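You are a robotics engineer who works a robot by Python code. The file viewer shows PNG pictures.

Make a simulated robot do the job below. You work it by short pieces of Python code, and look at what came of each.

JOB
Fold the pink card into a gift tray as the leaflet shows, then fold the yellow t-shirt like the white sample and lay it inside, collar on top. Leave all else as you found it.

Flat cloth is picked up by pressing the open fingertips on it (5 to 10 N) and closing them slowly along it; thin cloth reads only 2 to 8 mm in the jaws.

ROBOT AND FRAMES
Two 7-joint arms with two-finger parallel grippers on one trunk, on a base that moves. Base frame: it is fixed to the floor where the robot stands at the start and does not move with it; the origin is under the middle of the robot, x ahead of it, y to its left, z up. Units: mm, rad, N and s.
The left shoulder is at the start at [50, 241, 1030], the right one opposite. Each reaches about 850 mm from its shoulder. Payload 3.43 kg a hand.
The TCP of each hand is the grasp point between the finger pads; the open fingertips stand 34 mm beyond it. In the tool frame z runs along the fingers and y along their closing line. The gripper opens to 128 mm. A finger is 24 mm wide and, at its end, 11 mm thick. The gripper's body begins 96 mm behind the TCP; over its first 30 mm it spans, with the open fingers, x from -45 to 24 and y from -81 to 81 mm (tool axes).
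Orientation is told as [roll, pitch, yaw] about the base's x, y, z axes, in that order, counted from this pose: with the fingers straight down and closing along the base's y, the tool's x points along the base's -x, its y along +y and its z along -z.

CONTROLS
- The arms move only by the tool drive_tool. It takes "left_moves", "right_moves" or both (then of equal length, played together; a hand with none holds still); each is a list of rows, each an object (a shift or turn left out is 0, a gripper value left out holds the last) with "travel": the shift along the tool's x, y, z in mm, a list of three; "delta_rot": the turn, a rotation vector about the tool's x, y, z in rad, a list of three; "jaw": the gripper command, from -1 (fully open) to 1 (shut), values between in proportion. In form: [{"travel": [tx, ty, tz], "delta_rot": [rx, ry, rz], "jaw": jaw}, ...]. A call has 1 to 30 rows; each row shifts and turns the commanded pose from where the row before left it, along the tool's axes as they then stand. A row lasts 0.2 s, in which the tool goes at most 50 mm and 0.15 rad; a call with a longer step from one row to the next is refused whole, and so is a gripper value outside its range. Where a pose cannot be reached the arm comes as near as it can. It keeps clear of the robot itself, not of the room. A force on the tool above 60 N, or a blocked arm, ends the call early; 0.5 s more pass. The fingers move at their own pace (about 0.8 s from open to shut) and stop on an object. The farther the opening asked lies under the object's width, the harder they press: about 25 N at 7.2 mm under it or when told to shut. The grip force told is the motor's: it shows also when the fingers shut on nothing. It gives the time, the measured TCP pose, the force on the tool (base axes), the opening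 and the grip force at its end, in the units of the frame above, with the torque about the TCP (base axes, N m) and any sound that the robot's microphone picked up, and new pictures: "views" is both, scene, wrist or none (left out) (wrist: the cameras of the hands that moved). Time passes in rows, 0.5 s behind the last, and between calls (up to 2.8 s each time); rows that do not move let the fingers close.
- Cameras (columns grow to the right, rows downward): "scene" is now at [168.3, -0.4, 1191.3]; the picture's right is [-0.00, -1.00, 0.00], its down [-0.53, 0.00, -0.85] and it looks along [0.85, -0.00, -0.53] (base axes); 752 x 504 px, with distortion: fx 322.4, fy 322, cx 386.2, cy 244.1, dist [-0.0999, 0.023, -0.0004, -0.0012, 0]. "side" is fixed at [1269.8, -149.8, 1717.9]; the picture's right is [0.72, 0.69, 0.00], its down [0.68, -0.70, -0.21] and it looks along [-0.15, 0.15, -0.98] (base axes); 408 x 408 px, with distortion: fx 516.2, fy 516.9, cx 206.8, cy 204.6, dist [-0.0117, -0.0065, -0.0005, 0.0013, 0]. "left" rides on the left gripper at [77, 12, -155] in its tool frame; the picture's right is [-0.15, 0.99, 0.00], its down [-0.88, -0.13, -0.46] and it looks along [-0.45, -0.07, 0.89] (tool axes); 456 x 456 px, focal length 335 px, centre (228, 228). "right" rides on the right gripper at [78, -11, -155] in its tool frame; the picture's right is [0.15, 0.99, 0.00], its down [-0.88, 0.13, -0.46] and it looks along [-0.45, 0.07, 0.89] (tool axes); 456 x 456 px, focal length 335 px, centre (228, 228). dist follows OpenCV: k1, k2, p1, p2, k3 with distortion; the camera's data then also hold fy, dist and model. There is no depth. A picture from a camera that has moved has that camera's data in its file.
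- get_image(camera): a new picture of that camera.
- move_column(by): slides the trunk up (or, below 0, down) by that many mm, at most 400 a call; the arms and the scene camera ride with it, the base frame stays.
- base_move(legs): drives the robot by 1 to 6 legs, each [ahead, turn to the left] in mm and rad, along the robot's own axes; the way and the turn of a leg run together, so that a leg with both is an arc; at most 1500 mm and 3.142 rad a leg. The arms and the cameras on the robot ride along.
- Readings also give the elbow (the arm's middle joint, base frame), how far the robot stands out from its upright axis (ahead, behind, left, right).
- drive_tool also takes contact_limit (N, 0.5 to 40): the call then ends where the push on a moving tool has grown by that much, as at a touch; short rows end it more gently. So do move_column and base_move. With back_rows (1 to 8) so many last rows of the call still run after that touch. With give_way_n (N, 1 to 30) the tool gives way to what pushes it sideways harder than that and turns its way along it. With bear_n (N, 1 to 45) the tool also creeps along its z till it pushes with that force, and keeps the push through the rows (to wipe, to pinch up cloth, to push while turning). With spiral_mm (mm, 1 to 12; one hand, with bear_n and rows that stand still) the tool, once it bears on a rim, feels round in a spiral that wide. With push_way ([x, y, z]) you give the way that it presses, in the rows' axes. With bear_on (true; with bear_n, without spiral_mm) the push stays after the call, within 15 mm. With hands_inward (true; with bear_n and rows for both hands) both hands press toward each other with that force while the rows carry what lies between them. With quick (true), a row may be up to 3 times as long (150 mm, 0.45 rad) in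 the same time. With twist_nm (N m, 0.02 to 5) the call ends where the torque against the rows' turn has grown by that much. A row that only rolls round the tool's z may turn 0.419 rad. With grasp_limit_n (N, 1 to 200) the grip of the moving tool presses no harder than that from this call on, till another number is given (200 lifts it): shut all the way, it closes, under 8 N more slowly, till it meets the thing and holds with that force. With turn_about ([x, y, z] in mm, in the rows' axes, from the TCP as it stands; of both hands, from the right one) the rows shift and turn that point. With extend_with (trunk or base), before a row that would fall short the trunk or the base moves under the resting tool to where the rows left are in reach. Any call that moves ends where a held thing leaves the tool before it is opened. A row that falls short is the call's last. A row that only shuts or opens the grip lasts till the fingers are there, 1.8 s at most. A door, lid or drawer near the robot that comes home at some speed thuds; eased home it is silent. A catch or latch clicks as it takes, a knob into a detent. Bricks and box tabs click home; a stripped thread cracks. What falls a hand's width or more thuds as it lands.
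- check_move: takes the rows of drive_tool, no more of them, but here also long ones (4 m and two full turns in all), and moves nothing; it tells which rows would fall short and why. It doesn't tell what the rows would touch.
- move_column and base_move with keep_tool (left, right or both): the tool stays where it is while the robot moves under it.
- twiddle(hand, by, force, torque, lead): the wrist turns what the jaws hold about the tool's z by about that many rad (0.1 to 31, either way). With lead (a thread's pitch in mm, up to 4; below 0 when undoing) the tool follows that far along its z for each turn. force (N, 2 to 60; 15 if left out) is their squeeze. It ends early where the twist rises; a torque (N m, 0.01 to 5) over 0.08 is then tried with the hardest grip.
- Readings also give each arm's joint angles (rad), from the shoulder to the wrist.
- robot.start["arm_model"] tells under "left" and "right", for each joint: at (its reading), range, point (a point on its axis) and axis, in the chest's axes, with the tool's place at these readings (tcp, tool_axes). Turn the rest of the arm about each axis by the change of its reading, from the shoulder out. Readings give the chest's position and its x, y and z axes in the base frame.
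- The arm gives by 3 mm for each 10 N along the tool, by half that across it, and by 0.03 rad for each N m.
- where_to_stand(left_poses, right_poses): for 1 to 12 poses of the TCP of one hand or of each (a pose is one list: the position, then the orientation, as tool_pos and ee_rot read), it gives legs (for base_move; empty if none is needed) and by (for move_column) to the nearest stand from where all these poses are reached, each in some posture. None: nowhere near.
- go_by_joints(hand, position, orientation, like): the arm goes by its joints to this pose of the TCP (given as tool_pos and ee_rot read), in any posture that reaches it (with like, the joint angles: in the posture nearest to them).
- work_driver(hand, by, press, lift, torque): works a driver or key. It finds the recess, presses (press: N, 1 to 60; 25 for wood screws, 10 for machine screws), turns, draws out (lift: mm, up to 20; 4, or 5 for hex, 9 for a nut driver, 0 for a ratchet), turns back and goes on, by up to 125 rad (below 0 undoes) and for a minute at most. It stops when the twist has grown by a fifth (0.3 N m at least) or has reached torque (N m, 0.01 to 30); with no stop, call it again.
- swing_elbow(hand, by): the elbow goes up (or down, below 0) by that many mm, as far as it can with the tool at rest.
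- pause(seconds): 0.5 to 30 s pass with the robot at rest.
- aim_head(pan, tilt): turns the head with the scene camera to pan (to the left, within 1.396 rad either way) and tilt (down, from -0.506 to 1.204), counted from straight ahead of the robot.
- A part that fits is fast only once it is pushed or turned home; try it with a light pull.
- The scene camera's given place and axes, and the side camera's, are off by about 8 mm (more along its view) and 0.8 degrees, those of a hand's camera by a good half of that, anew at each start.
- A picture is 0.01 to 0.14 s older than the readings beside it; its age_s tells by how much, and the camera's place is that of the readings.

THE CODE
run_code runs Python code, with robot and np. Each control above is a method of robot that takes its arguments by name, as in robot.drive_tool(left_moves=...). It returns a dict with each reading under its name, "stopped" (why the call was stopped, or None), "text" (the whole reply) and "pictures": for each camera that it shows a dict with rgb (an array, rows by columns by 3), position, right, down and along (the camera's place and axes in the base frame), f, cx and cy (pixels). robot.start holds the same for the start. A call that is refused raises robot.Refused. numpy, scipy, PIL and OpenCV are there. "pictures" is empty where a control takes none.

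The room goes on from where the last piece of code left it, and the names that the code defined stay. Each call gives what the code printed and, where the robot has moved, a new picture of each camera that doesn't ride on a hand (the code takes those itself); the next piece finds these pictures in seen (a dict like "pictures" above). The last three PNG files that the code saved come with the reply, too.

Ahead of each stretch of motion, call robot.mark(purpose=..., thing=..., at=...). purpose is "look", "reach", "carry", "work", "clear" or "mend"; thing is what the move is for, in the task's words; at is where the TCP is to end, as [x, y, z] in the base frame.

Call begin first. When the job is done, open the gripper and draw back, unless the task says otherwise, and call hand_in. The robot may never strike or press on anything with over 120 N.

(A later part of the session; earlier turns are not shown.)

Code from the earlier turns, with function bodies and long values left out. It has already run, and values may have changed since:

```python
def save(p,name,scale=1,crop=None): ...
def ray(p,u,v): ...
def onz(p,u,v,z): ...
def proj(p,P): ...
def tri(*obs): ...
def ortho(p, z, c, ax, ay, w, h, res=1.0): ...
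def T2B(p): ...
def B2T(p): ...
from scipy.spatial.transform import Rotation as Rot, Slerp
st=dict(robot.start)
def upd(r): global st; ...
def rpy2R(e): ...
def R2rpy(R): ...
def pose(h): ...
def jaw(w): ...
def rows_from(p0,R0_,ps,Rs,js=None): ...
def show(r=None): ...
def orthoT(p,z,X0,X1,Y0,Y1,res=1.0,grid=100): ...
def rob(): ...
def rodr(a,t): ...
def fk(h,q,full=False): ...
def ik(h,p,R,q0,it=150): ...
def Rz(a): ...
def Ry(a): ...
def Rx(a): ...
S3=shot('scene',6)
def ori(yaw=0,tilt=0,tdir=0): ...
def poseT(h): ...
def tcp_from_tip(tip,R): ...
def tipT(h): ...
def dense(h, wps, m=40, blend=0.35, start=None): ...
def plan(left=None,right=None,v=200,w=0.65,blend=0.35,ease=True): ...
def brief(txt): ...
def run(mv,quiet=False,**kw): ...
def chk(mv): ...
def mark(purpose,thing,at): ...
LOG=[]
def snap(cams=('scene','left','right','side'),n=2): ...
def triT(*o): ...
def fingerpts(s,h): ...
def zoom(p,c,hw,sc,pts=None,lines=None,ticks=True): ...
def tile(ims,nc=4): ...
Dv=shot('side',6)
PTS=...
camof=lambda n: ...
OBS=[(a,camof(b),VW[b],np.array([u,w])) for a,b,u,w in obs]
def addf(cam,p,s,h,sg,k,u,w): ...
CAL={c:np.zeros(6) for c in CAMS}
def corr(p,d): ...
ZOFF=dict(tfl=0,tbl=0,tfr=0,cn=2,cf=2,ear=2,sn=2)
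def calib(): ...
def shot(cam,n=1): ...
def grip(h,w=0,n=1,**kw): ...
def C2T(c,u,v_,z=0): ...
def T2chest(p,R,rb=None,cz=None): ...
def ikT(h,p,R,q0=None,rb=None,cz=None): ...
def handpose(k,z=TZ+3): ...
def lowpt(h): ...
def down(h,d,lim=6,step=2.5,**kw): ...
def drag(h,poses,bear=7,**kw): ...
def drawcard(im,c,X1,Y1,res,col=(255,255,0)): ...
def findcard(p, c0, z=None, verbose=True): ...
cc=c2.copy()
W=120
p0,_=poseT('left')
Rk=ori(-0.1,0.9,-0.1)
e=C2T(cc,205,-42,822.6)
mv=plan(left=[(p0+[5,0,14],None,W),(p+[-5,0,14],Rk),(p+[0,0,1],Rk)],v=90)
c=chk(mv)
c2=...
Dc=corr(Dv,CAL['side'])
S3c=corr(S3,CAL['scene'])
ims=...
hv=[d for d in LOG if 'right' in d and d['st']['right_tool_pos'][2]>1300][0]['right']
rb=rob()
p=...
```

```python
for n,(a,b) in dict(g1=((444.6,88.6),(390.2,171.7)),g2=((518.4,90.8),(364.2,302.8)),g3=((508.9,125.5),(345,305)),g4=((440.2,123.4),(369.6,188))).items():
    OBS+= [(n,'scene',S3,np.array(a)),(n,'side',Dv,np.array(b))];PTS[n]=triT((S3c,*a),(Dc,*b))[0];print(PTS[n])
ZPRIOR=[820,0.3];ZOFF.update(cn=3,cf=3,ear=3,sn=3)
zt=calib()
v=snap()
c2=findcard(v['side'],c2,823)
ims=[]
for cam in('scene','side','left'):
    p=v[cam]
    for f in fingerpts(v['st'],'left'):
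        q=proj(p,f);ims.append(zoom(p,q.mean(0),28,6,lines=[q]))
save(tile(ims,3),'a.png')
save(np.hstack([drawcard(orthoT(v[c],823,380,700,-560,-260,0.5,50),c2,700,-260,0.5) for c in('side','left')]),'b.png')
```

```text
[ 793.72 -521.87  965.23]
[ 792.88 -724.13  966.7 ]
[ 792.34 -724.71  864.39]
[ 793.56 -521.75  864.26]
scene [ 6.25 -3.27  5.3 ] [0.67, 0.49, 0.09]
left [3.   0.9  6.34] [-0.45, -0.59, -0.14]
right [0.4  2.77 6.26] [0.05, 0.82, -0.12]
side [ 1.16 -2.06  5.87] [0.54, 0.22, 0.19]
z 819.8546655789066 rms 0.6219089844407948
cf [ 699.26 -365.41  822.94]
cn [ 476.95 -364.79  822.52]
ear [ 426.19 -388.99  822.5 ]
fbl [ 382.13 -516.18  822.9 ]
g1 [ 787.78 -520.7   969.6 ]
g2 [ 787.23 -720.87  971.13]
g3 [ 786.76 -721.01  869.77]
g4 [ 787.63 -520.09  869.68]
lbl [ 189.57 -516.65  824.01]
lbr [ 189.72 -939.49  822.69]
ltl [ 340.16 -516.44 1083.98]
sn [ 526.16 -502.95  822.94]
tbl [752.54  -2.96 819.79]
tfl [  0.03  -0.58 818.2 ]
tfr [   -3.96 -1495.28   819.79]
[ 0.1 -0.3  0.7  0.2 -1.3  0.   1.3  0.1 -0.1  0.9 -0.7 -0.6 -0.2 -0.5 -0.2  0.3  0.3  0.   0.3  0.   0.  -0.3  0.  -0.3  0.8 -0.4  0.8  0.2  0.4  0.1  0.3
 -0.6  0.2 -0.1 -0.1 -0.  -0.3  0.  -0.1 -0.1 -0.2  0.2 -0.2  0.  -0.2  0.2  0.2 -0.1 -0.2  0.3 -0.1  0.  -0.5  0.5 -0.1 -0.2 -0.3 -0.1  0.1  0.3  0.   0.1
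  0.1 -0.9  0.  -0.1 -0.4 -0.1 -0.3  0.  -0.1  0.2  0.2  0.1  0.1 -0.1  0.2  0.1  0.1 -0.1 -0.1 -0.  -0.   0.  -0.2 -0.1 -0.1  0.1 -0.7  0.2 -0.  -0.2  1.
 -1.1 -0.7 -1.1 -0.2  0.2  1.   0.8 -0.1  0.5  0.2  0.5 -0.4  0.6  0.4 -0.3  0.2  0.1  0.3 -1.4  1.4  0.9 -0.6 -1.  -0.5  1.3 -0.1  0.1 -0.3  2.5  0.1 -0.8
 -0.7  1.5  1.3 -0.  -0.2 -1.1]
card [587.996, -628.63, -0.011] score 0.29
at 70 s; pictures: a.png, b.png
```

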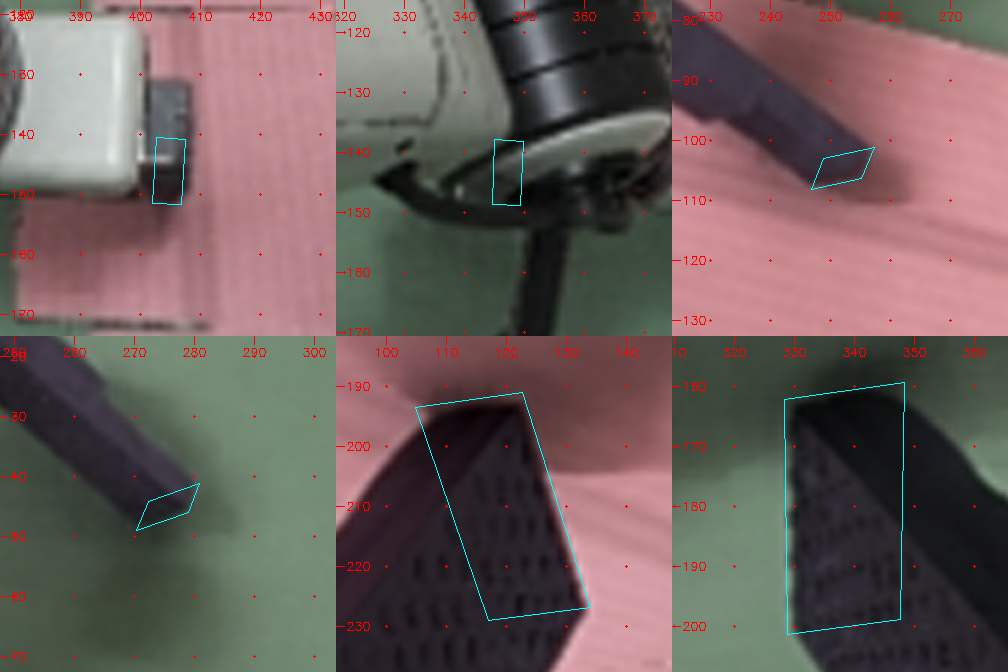

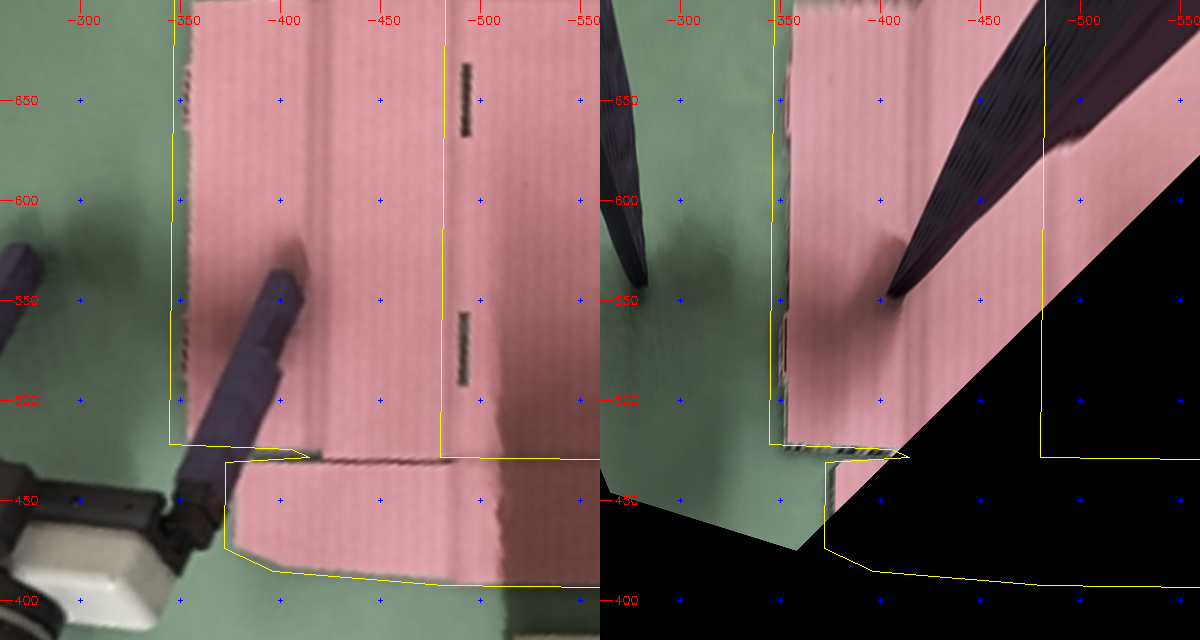

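```python
OUT=np.array([(278,112),(220,114),(211,118),(253,121),(253,163),(228,175),(144,180.5)],float)
OUT=np.vstack([OUT,OUT[::-1]*[-1,1],OUT*[-1,-1],OUT[::-1]*[1,-1]])
cc=findcard(v['side'],[588,-635,-0.011],823)
def Rw(pitch,side=0.15): return Ry(-pitch)@ori(np.pi/2,side,-np.pi/2)
p0,_=poseT('left')
mark('reach','pink card, near long wall',[405,-410,900])
mv=plan(left=[(p0+[-25,0,45],ori(0.15,0.85,-0.1),70),([405,-410,905],Rw(0.55))],v=150);c=chk(mv)
if 'every row' in c['text']:
    run(mv,quiet=True)
    r=upd(robot.base_move(legs=[[0,-0.735]],keep_tool='left'));brief(r['text']);show();print(rob())
    v=snap();save(v['left'],'a.png',2)
```

```text
card [587.033, -631.746, -0.01] score 0.38
15 rows: every row is in reach
t 80.4 stopped None
left T [ 405.17 -410.67  890.7 ] rpy [-0.524, 0.105, 1.995] F(T) [ 1.09 -0.71 -0.4 ] w 70.0 g 0.1 elb [ 233.4   -87.67 1136.  ]
right T [-151.19 -816.41 1069.3 ] rpy [0.101, -0.002, -1.808] F(T) [-1.05  0.58  0.2 ] w 29.7 g 0.1 elb [-443.78 -855.83 1197.  ]
left_mean force [3.84, 1.44, 7.66]
right_mean force [-0.2, -1.02, 0.91]
[-235.18 -369.55   -0.73]
at 80 s; pictures: scene, side, a.png
```

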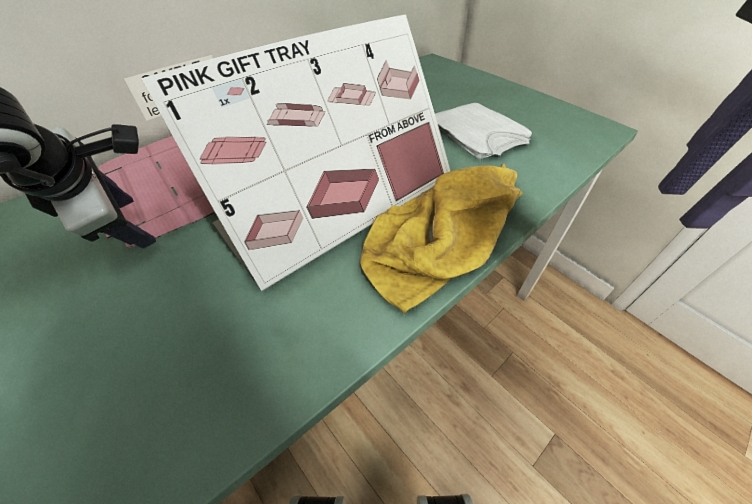

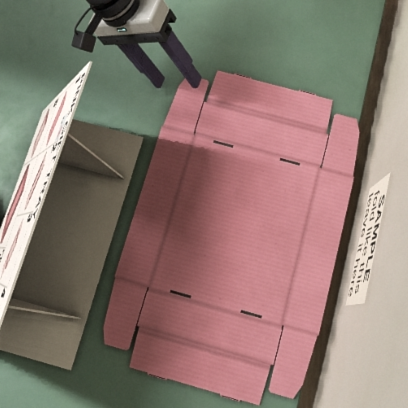

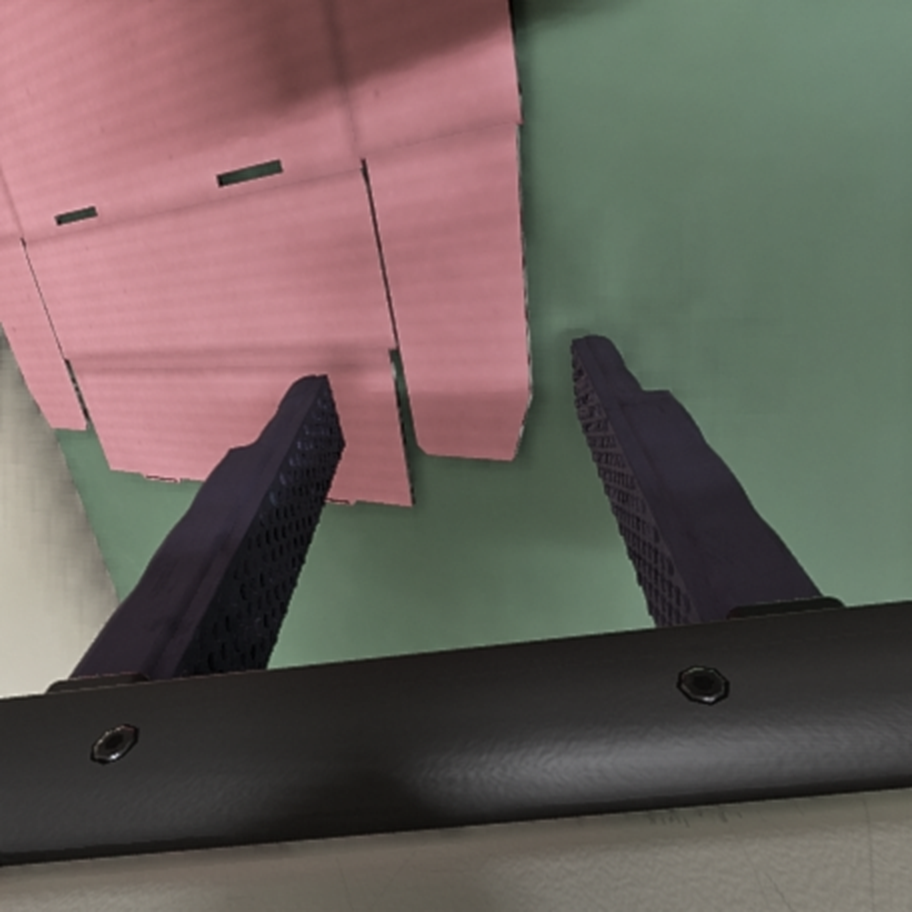

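```python
def upd(r):
    for k in [k for k in st if 'mean' in k or 'sound' in k]: del st[k]
    for k,x in r.items():
        if k!='pictures': st[k]=x
    return r
print('rot err',Rot.from_matrix(poseT('left')[1]@Rw(0.55).T).as_rotvec())
print(B2T(onz(v['left'],521/2,122/2,823)),B2T(onz(v['left'],511/2,5/2,823)),B2T(onz(v['left'],363/2,160/2,823)))
W=70
def Apose(x,z,pitch,w=None,y=-493,side=0.15):
    R_=Rw(pitch,side);return np.array([x,y,z])-R_@np.array([-12,(W if w is None else w)/2,34]),R_
def Apt():
    p,R=poseT('left');return p+R@np.array([-12,st['left_grip_width']/2,34])
pA,RA=Apose(400,826,0.08)
mark('reach','pink card, near long wall',pA)
mv=plan(left=[(pA+[0,5,22],RA),(pA,RA)],v=110);c=chk(mv)
for a in[(426,821,.08),(428,831,-.1),(470,868,.4)]:print(ikT('left',*Apose(*a)))
if 'every row' in c['text']:
    run(mv);print(Apt(),lowpt('left')[:4])
    v=snap(('left','side'));save(v['left'],'a.png',2)
```

```text
rot err [ 0.03  0.03 -0.  ]
[ 407.9  -485.17  823.  ] [ 406.79 -514.55  823.  ] [ 468.16 -485.36  823.  ]
6 rows: every row is in reach
(array([ 1.85,  0.78, -2.04,  1.14, -1.26,  1.24, -0.56]), np.float64(0.11662564945071335), np.float64(0.00015317409940631313))
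(array([ 1.76,  0.65, -2.  ,  0.77, -1.06,  1.43, -0.78]), np.float64(0.016320893599698696), np.float64(4.1241621589303934e-05))
(array([ 1.98,  0.83, -2.07,  1.36, -1.59,  1.16, -0.35]), np.float64(0.19307504109535004), np.float64(0.00030213405466229435))
t 82.2 stopped None
left T [ 431.72 -500.23  863.7 ] rpy [-0.082, 0.148, 2.056] F(T) [ 1.05  0.45 -0.8 ] w 70.0 g 0.1 elb [ 263.84 -206.95 1134.  ]
right T [-151.24 -816.5  1069.3 ] rpy [0.103, -0.002, -1.808] F(T) [-1.22  0.9   0.2 ] w 29.7 g 0.1 elb [-443.78 -855.83 1196.  ]
[ 399.72 -493.27  825.58] [[ 388.76 -493.23  824.69]
 [ 399.72 -493.27  825.58]
 [ 388.39 -516.96  828.23]
 [ 399.35 -517.01  829.12]]
at 82 s; pictures: scene, side, a.png
```

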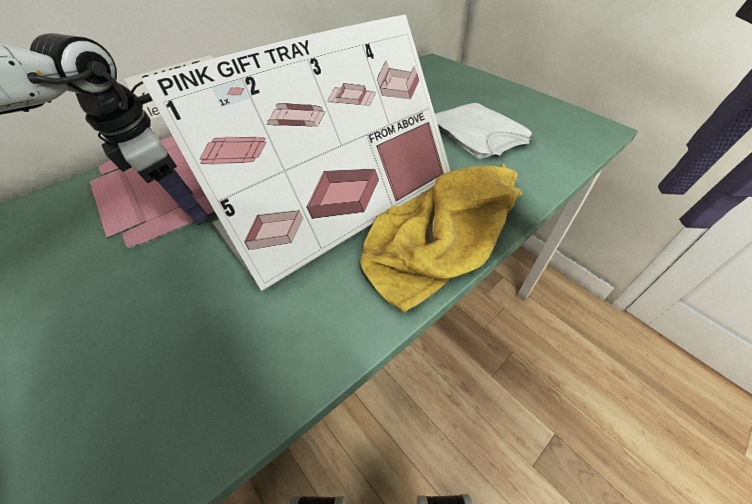

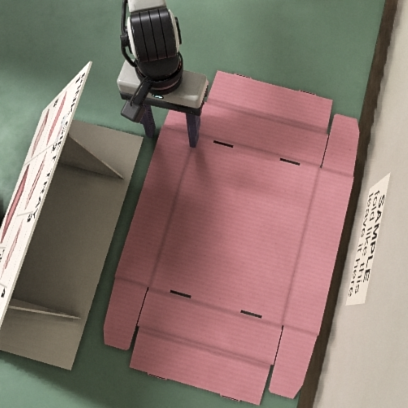

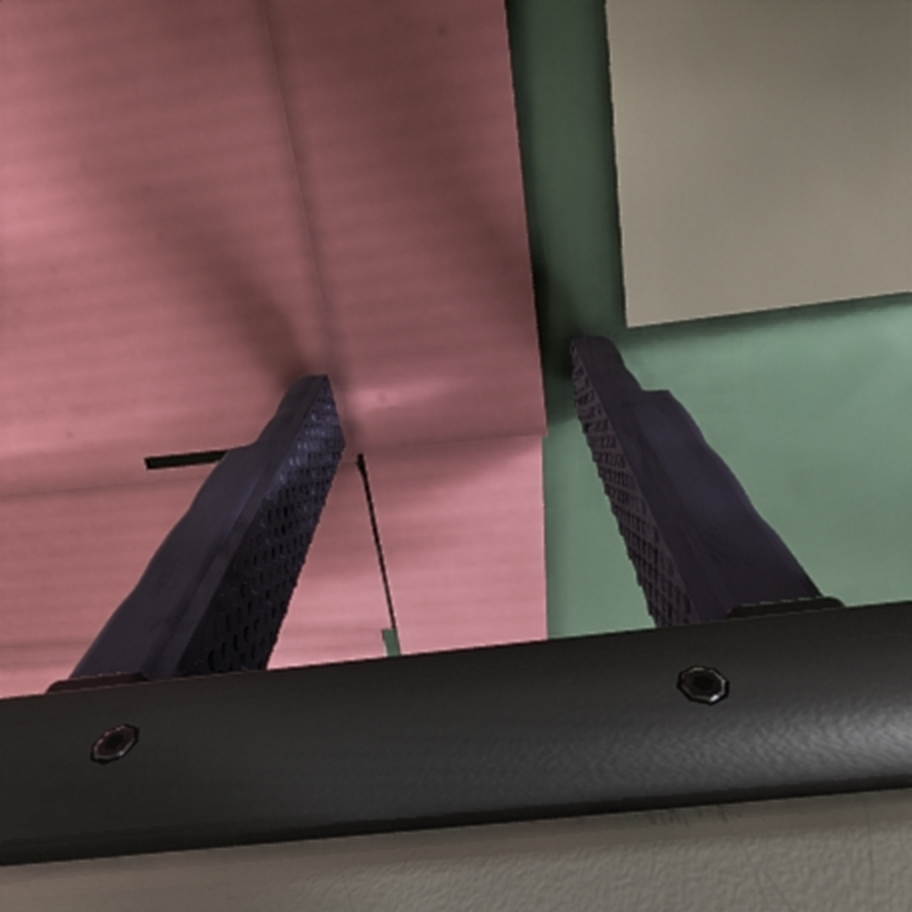

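```python
def runposes(h,poses,start=None,js=None,**kw):
    p0,R0_=start or poseT(h)
    return run({h+'_moves':rows_from(p0,R0_,[a for a,b in poses],[b for a,b in poses],js)},**kw)
mark('work','pink card, near long wall',Apose(426,820.4,.08)[0])
xs=[(401,823),(402.5,821),(404,820.3),(408,820.3),(412,820.3),(416,820.3),(419,820.3),(421,820.3)]+[(x,820.3) for x in np.arange(422,433,1.0)]
r=runposes('left',[Apose(x,z,.08) for x,z in xs],contact_limit=9);print(Apt())
v=snap(('left','side'));cc=findcard(v['side'],cc+[17,0,0],823);save(v['left'],'a.png',2)
```

```text
t 86.4 stopped None
left T [ 461.48 -500.22  858.5 ] rpy [-0.075, 0.148, 2.063] F(T) [-4.38 -0.91  1.3 ] w 71.1 g 3.0 elb [ 264.45 -226.67 1125.  ]
right T [-151.68 -816.49 1069.3 ] rpy [0.103, 0.0, -1.808] F(T) [-1.22  0.9   0.2 ] w 29.7 g 0.1 elb [-443.78 -855.83 1196.  ]
[ 428.63 -493.45  820.56]
card [604.967, -638.667, -0.022] score 0.38
at 87 s; pictures: scene, side, a.png
```

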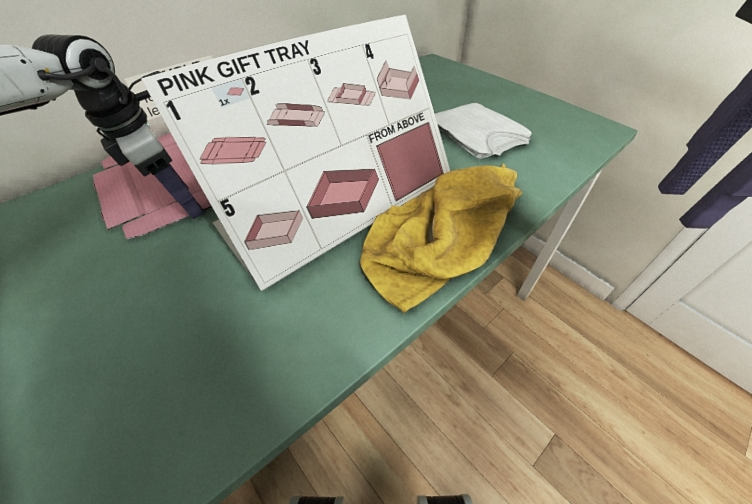

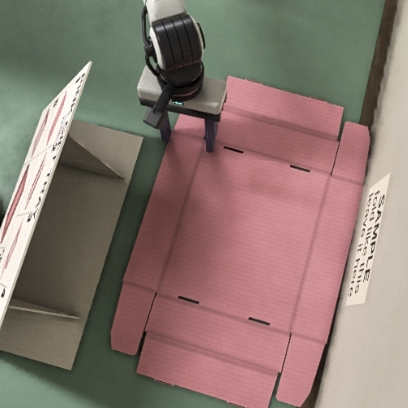

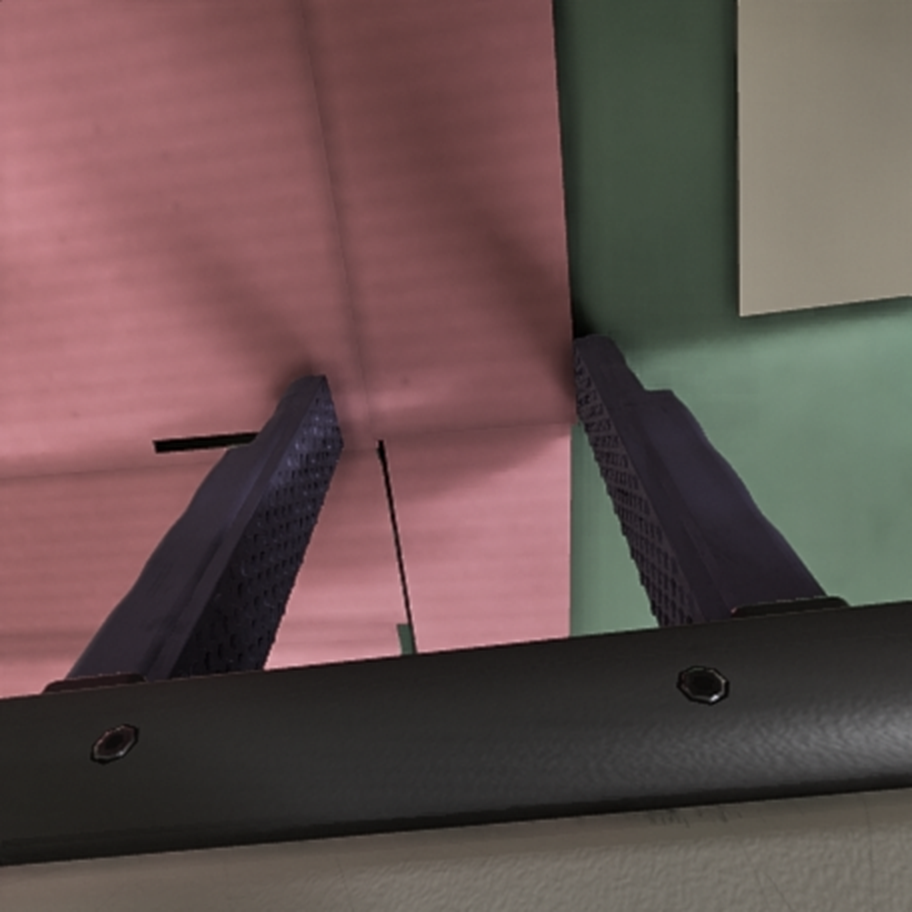

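```python
CMD={'left':Apose(432,820.3,.08)}
seq=[(433.5,820.3,.07),(434,821,.045),(434,822.5,.015),(434,824.5,-.015),(434.3,827,-.05),(434.6,829.5,-.085),(435,832,-.11),(435.8,835,-.11),(437,838,-.09)]
ps=[Apose(*a) for a in seq]
r=runposes('left',ps,start=CMD['left']);CMD['left']=ps[-1];print(Apt())
v=snap(('left','side'));save(v['left'],'a.png',2);save(v['side'],'b.png',3)
```

```text
t 89.0 stopped None
left T [ 469.78 -501.92  870.4 ] rpy [0.112, 0.148, 2.089] F(T) [-10.18   0.56   0.5 ] w 72.2 g 5.4 elb [ 260.21 -280.21 1110.  ]
right T [-152.09 -816.6  1069.3 ] rpy [0.103, 0.0, -1.808] F(T) [-0.48  0.38  0.4 ] w 29.7 g 0.0 elb [-443.78 -855.83 1196.  ]
[ 429.99 -495.12  839.2 ]
at 89 s; pictures: scene, side, a.png, b.png
```

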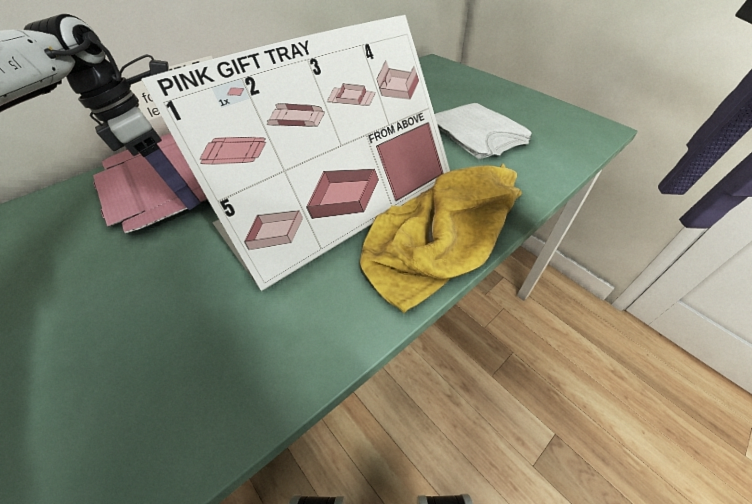

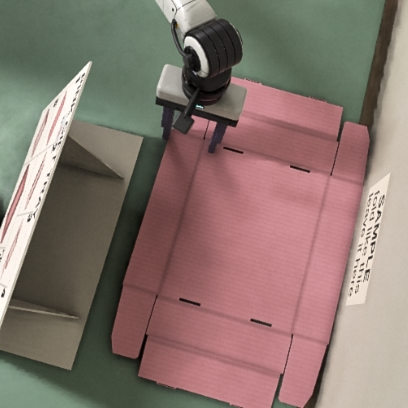

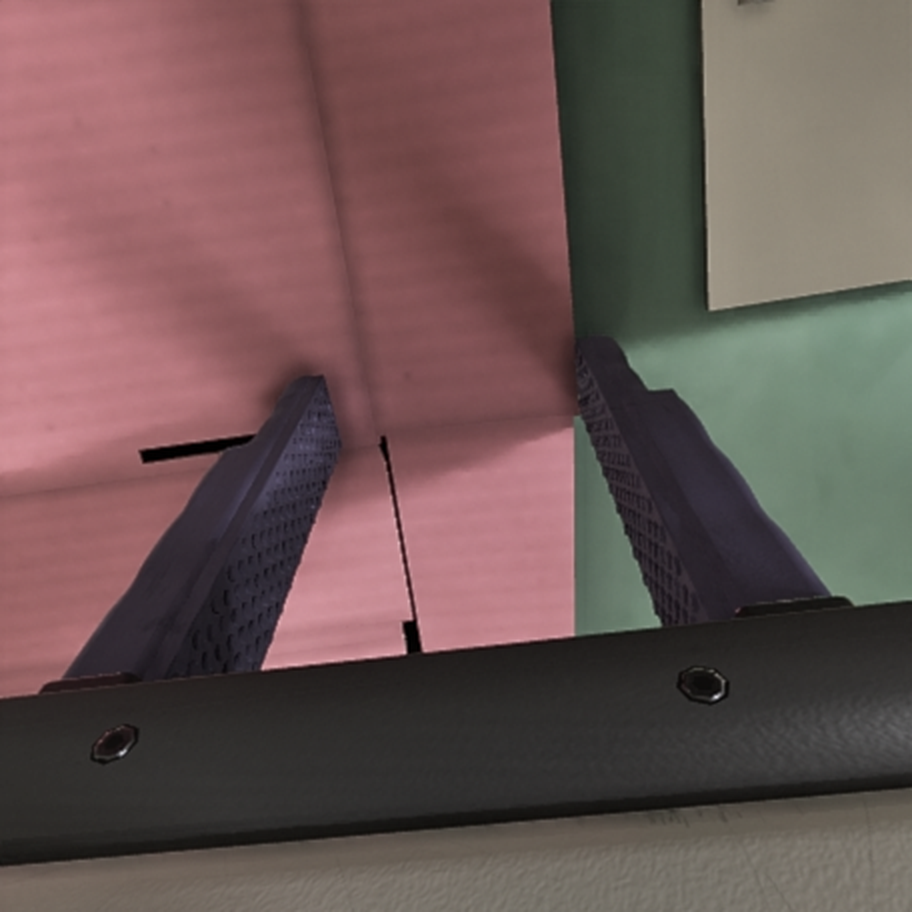

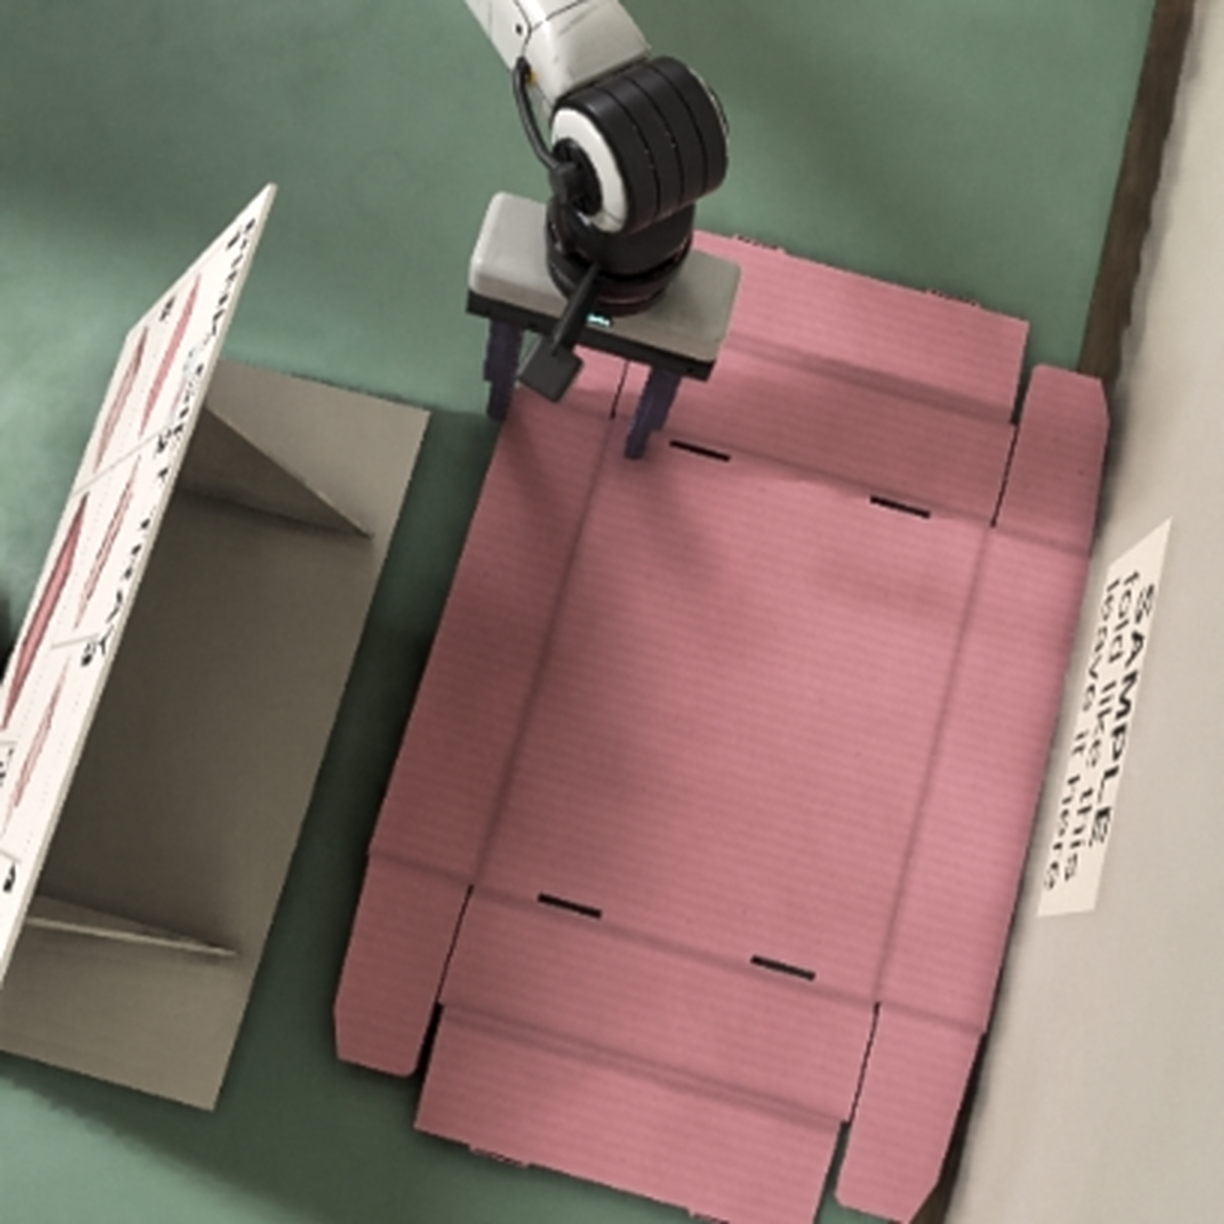

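```python
seq=[(438.5,841,-.07),(440,845,-.04),(442,849,0),(444,853,.04),(446.5,857,.07),(449,860.5,.1),(454,864.5,.12),(462,867,.12),(473,867,.12),(485,865,.12),(496,863,.12),(506,860,.12),(514,856,.12)]
ps=[Apose(*a) for a in seq]
mv={'left_moves':rows_from(*CMD['left'],[a for a,b in ps],[b for a,b in ps])};c=chk(mv)
if 'every row' in c['text']:
    mark('work','pink card, near long wall',ps[-1][0])
    r=run(mv);CMD['left']=ps[-1];print(Apt())
    v=snap(('left','side'));save(v['left'],'a.png',2);save(v['side'],'b.png',3)
```

```text
13 rows: every row is in reach
t 92.1 stopped None
left T [ 542.83 -499.28  895.2 ] rpy [-0.119, 0.15, 2.058] F(T) [3.13 1.14 0.  ] w 70.2 g 0.1 elb [ 236.87 -354.08 1099.  ]
right T [-151.19 -816.41 1069.2 ] rpy [0.103, -0.002, -1.808] F(T) [-0.28  0.95 -0.1 ] w 29.7 g 0.1 elb [-443.78 -855.83 1197.  ]
[ 512.1  -492.65  855.91]
at 92 s; pictures: scene, side, a.png, b.png
```

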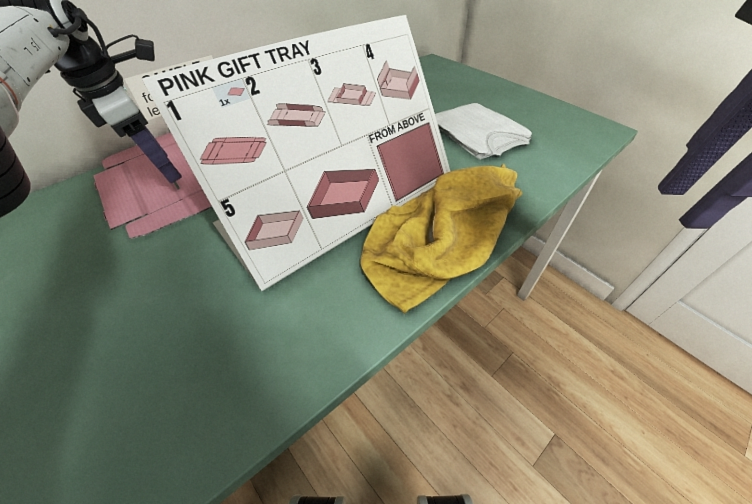

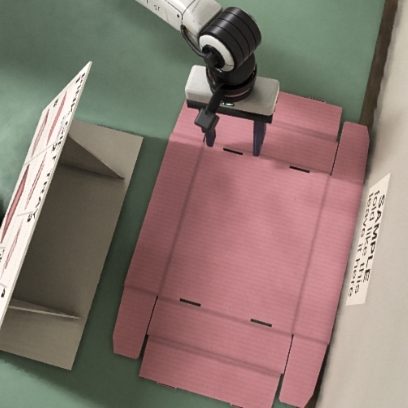

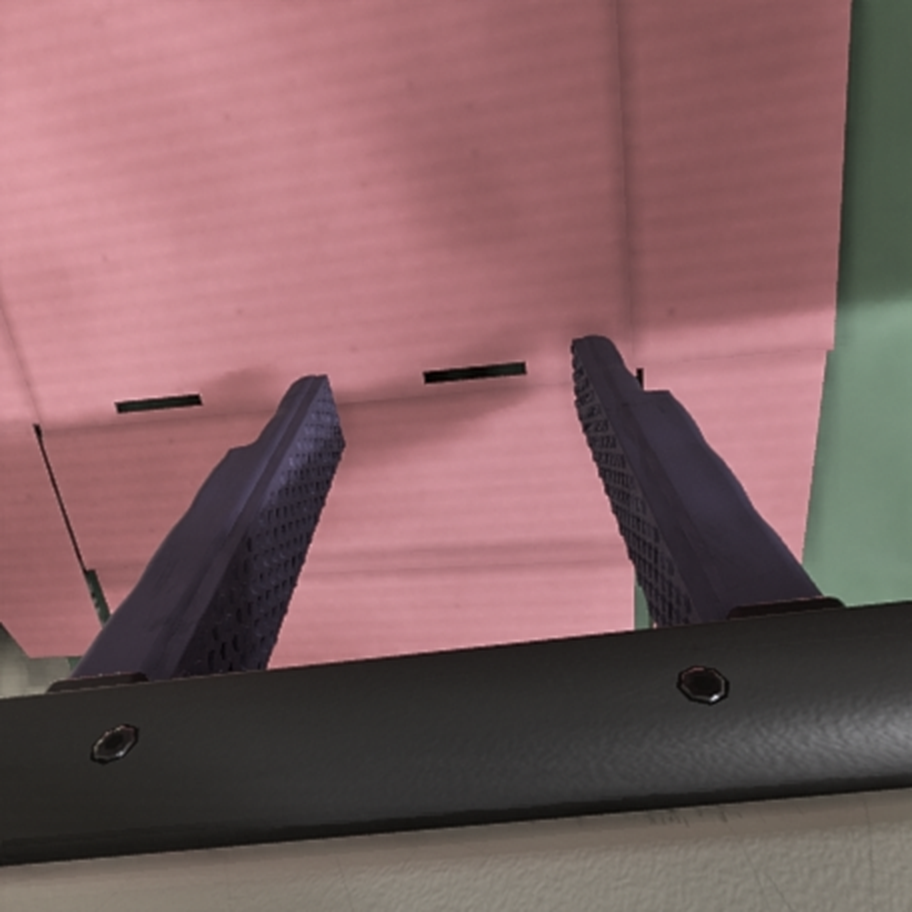

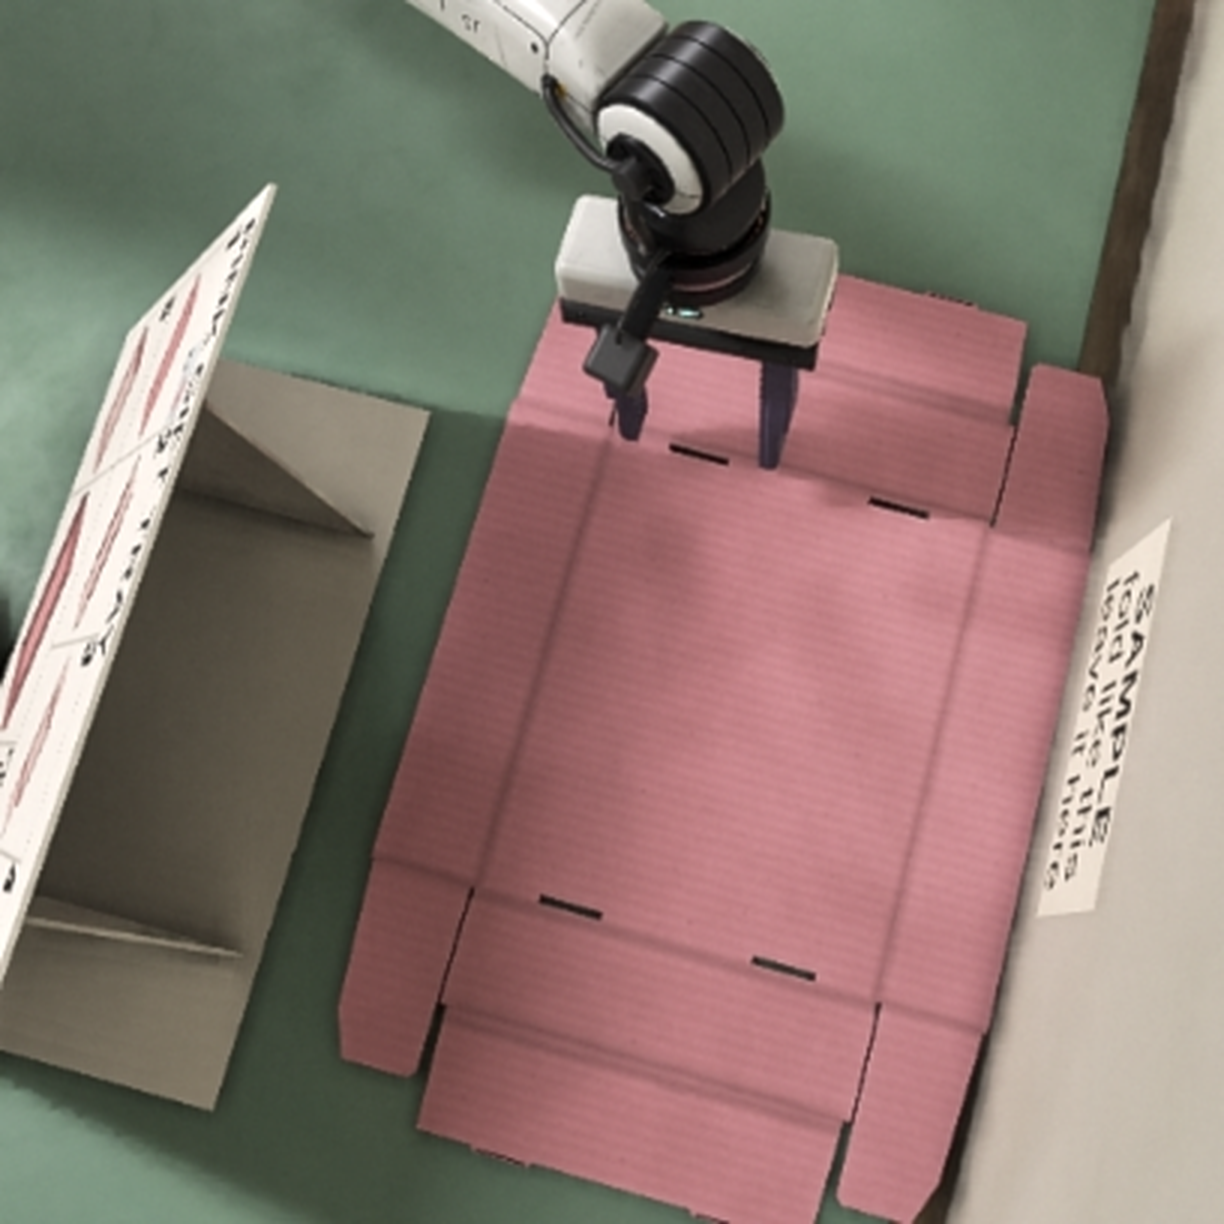

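```python
a=LOG[-2];b=LOG[-1];c0=LOG[-3]
ims=[]
for d in(c0,a,b):
    for X in([428,-492,823],[491,-494,823],[548,-498,823]):
        for cam in('left','side'):
            ims.append(zoom(d[cam],proj(d[cam],T2B(X))[0],22 if cam=='left' else 11,5 if cam=='left' else 10))
save(tile(ims,6),'a.png',1.1)
save(np.hstack([zoom(d['scene'],(150,205),65,4) for d in(c0,a,b)]),'b.png')
```

```text
Traceback (most recent call last):
  File "code39", line 9, in <module>
    save(np.hstack([zoom(d['scene'],(150,205),65,4) for d in(c0,a,b)]),'b.png')
                         ~^^^^^^^^^
KeyError: 'scene'
at 92 s; pictures: a.png
```

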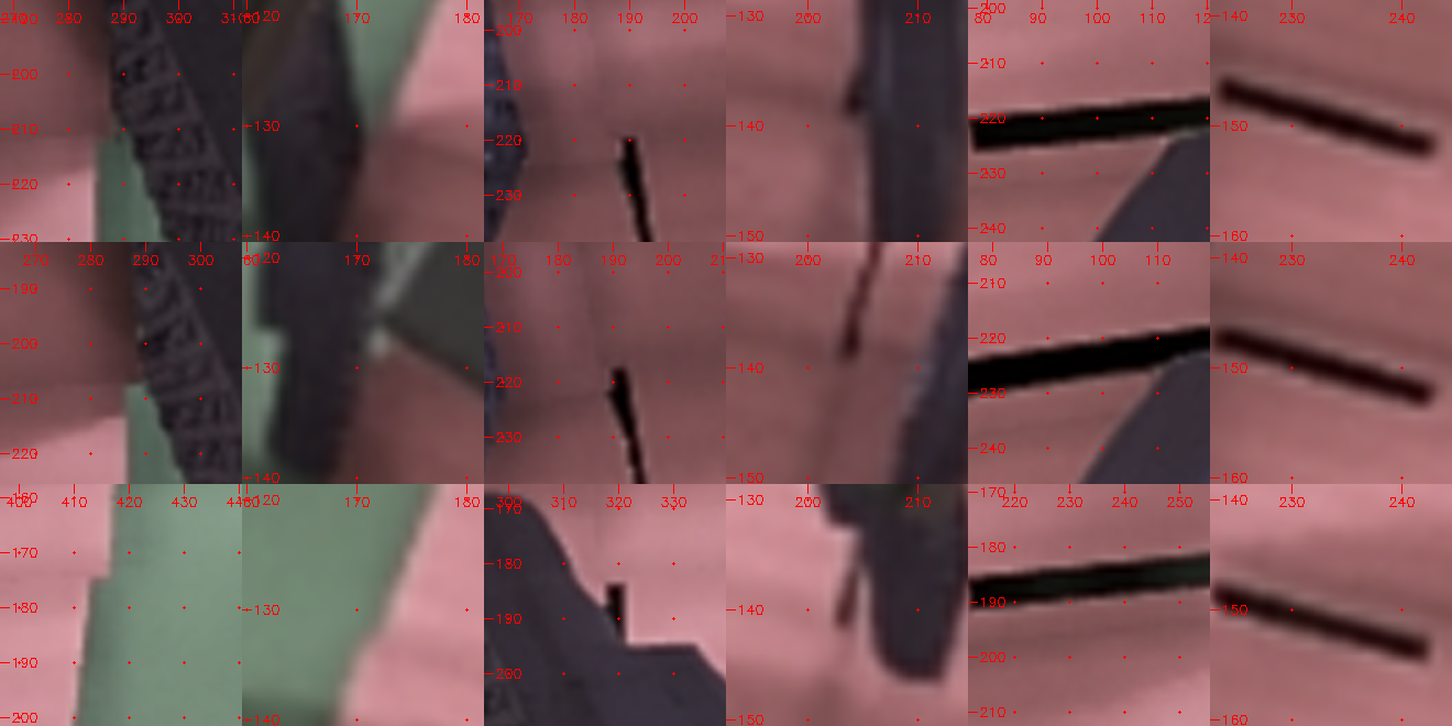

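```python
def Ap(x,y,z,pitch,side,dyaw,xt,w=None):
    R_=Rz(dyaw)@Rw(pitch,side);return np.array([x,y,z])-R_@np.array([xt,(W if w is None else w)/2,34]),R_
def corners(h='left'):
    p,R=poseT(h);w=st[h+'_grip_width']/2
    return np.array([p+R@np.array([x,y,34]) for y in(w,-w) for x in(12,-12)])
cc=findcard(v['side'],cc,823);print(B2T(onz(v['left'],416.3,174.7,823)))
Y0=-529
pA,RA=Ap(417,Y0,826,.06,0,.04,12)
mark('mend','pink card, near long wall',pA)
mv=plan(left=[(pA+[3,0,25],RA),(pA,RA)],v=130);c=chk(mv)
if 'every row' in c['text']:
    run(mv,quiet=True);print(corners())
    seq=[(419,822.5),(421,820.3),(424,819.8),(427,819.8),(430,819.8),(432,820)]
    ps=[Ap(x,Y0,z,.06,0,.04,12) for x,z in seq]
    ps+=[Ap(x,Y0,z,t,0,.04,12) for x,z,t in[(432.5,821,.055),(432.5,823.5,.04),(432.5,827,.03),(432.5,830.5,.02),(432.5,833,.02)]]
    mark('work','pink card, near long wall',ps[-1][0])
    r=runposes('left',ps);CMD['left']=ps[-1];print(corners())
    v=snap();save(v['left'],'a.png',2);save(zoom(v['scene'],(160,205),65,7),'b.png')
```

```text
card [606.884, -641.326, -0.008] score 0.38
[ 429.43 -495.8   823.  ]
6 rows: every row is in reach
[[ 418.76 -529.61  826.02]
 [ 417.74 -505.63  825.97]
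 [ 488.75 -526.65  830.58]
 [ 487.73 -502.67  830.53]]
t 96.3 stopped None
left T [ 464.02 -515.98  866.6 ] rpy [-0.003, 0.0, 2.108] F(T) [-4.47 -1.09 -0.5 ] w 71.5 g 3.0 elb [ 254.51 -301.03 1121.9 ]
right T [-151.68 -816.49 1069.3 ] rpy [0.103, 0.0, -1.808] F(T) [-0.5   0.96  0.5 ] w 29.7 g 0.0 elb [-443.78 -855.83 1197.  ]
[[ 428.83 -529.26  832.49]
 [ 427.96 -505.28  832.49]
 [ 500.28 -526.67  832.71]
 [ 499.41 -502.69  832.71]]
at 96 s; pictures: scene, side, a.png, b.png
```

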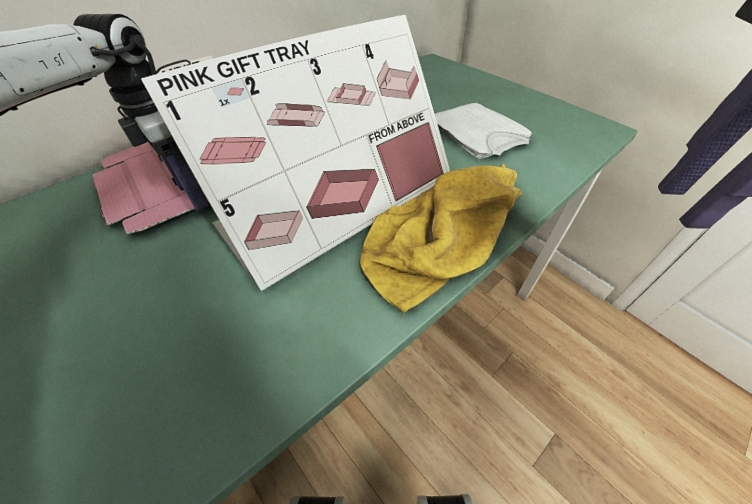

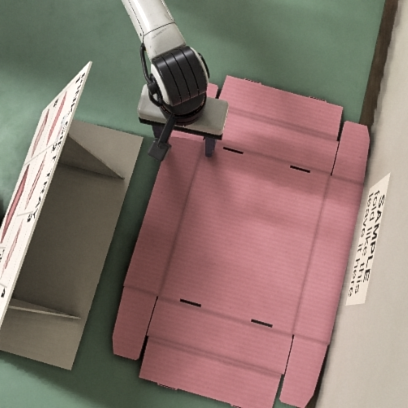

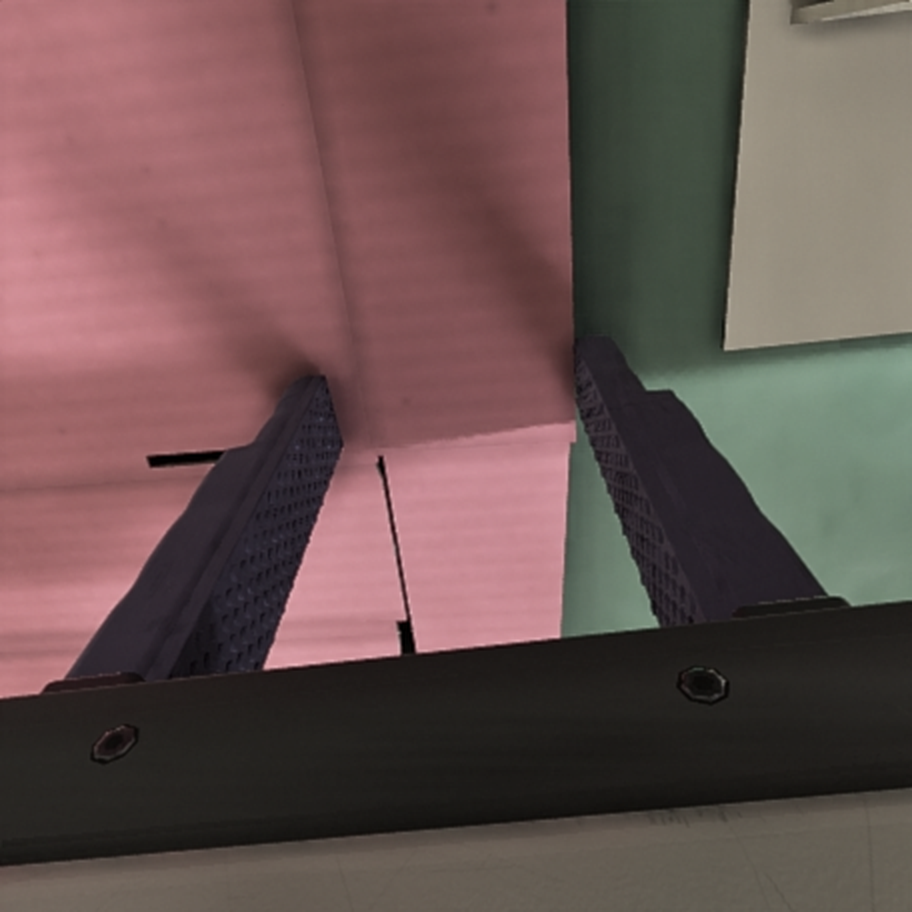

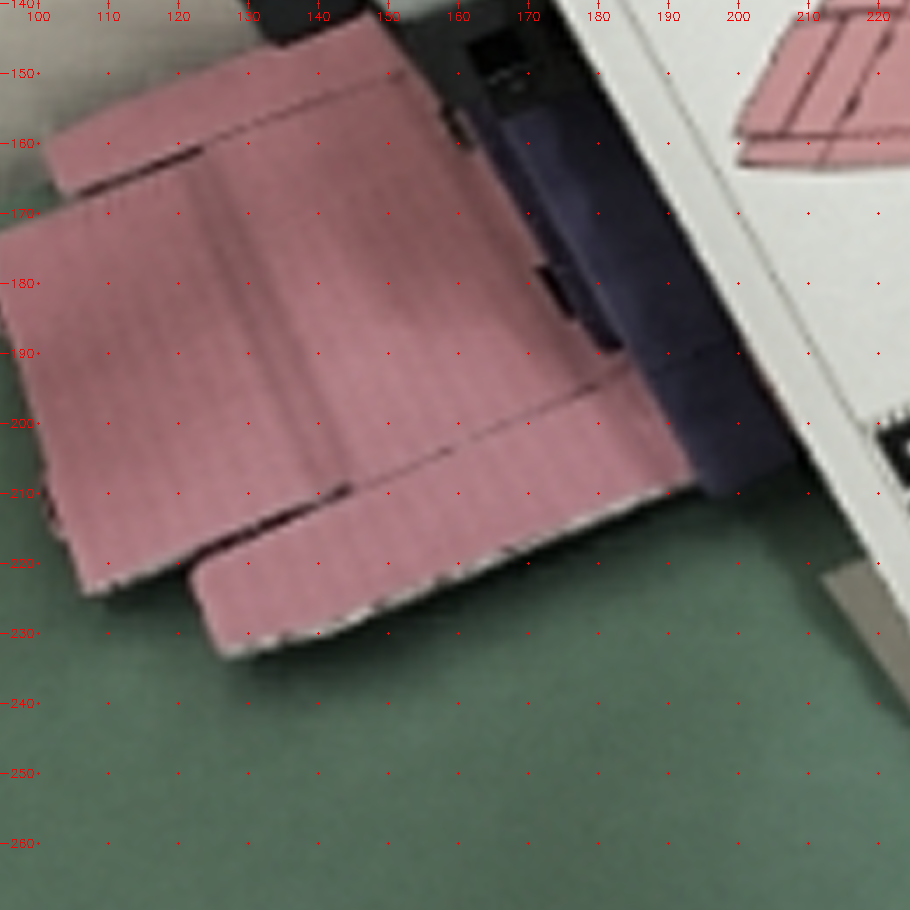

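```python
ps=[Ap(432.8,Y0,833,t,sd,dy,12) for t,sd,dy in[(.035,.03,.04),(.06,.09,.04),(.085,.16,.04),(.11,.23,.04),(.13,.30,.035),(.145,.35,.02),(.145,.35,-.01),(.145,.35,-.035)]]
r=runposes('left',ps,start=CMD['left']);CMD['left']=ps[-1];print(corners())
v=snap();save(v['left'],'a.png',2);save(zoom(v['scene'],(160,205),65,7),'b.png')
```

```text
t 98.4 stopped None
left T [ 460.89 -507.54  864.9 ] rpy [-0.136, 0.346, 1.983] F(T) [-7.36 -0.53 -1.  ] w 71.5 g 4.2 elb [ 263.89 -181.89 1119.  ]
right T [-151.91 -816.48 1069.4 ] rpy [0.103, 0.0, -1.808] F(T) [-1.24  0.23 -0.1 ] w 29.7 g 0.1 elb [-443.78 -855.83 1197.  ]
[[ 428.04 -529.07  832.72]
 [ 430.04 -506.58  824.58]
 [ 498.89 -532.07  841.84]
 [ 500.9  -509.58  833.7 ]]
at 98 s; pictures: scene, side, a.png, b.png
```

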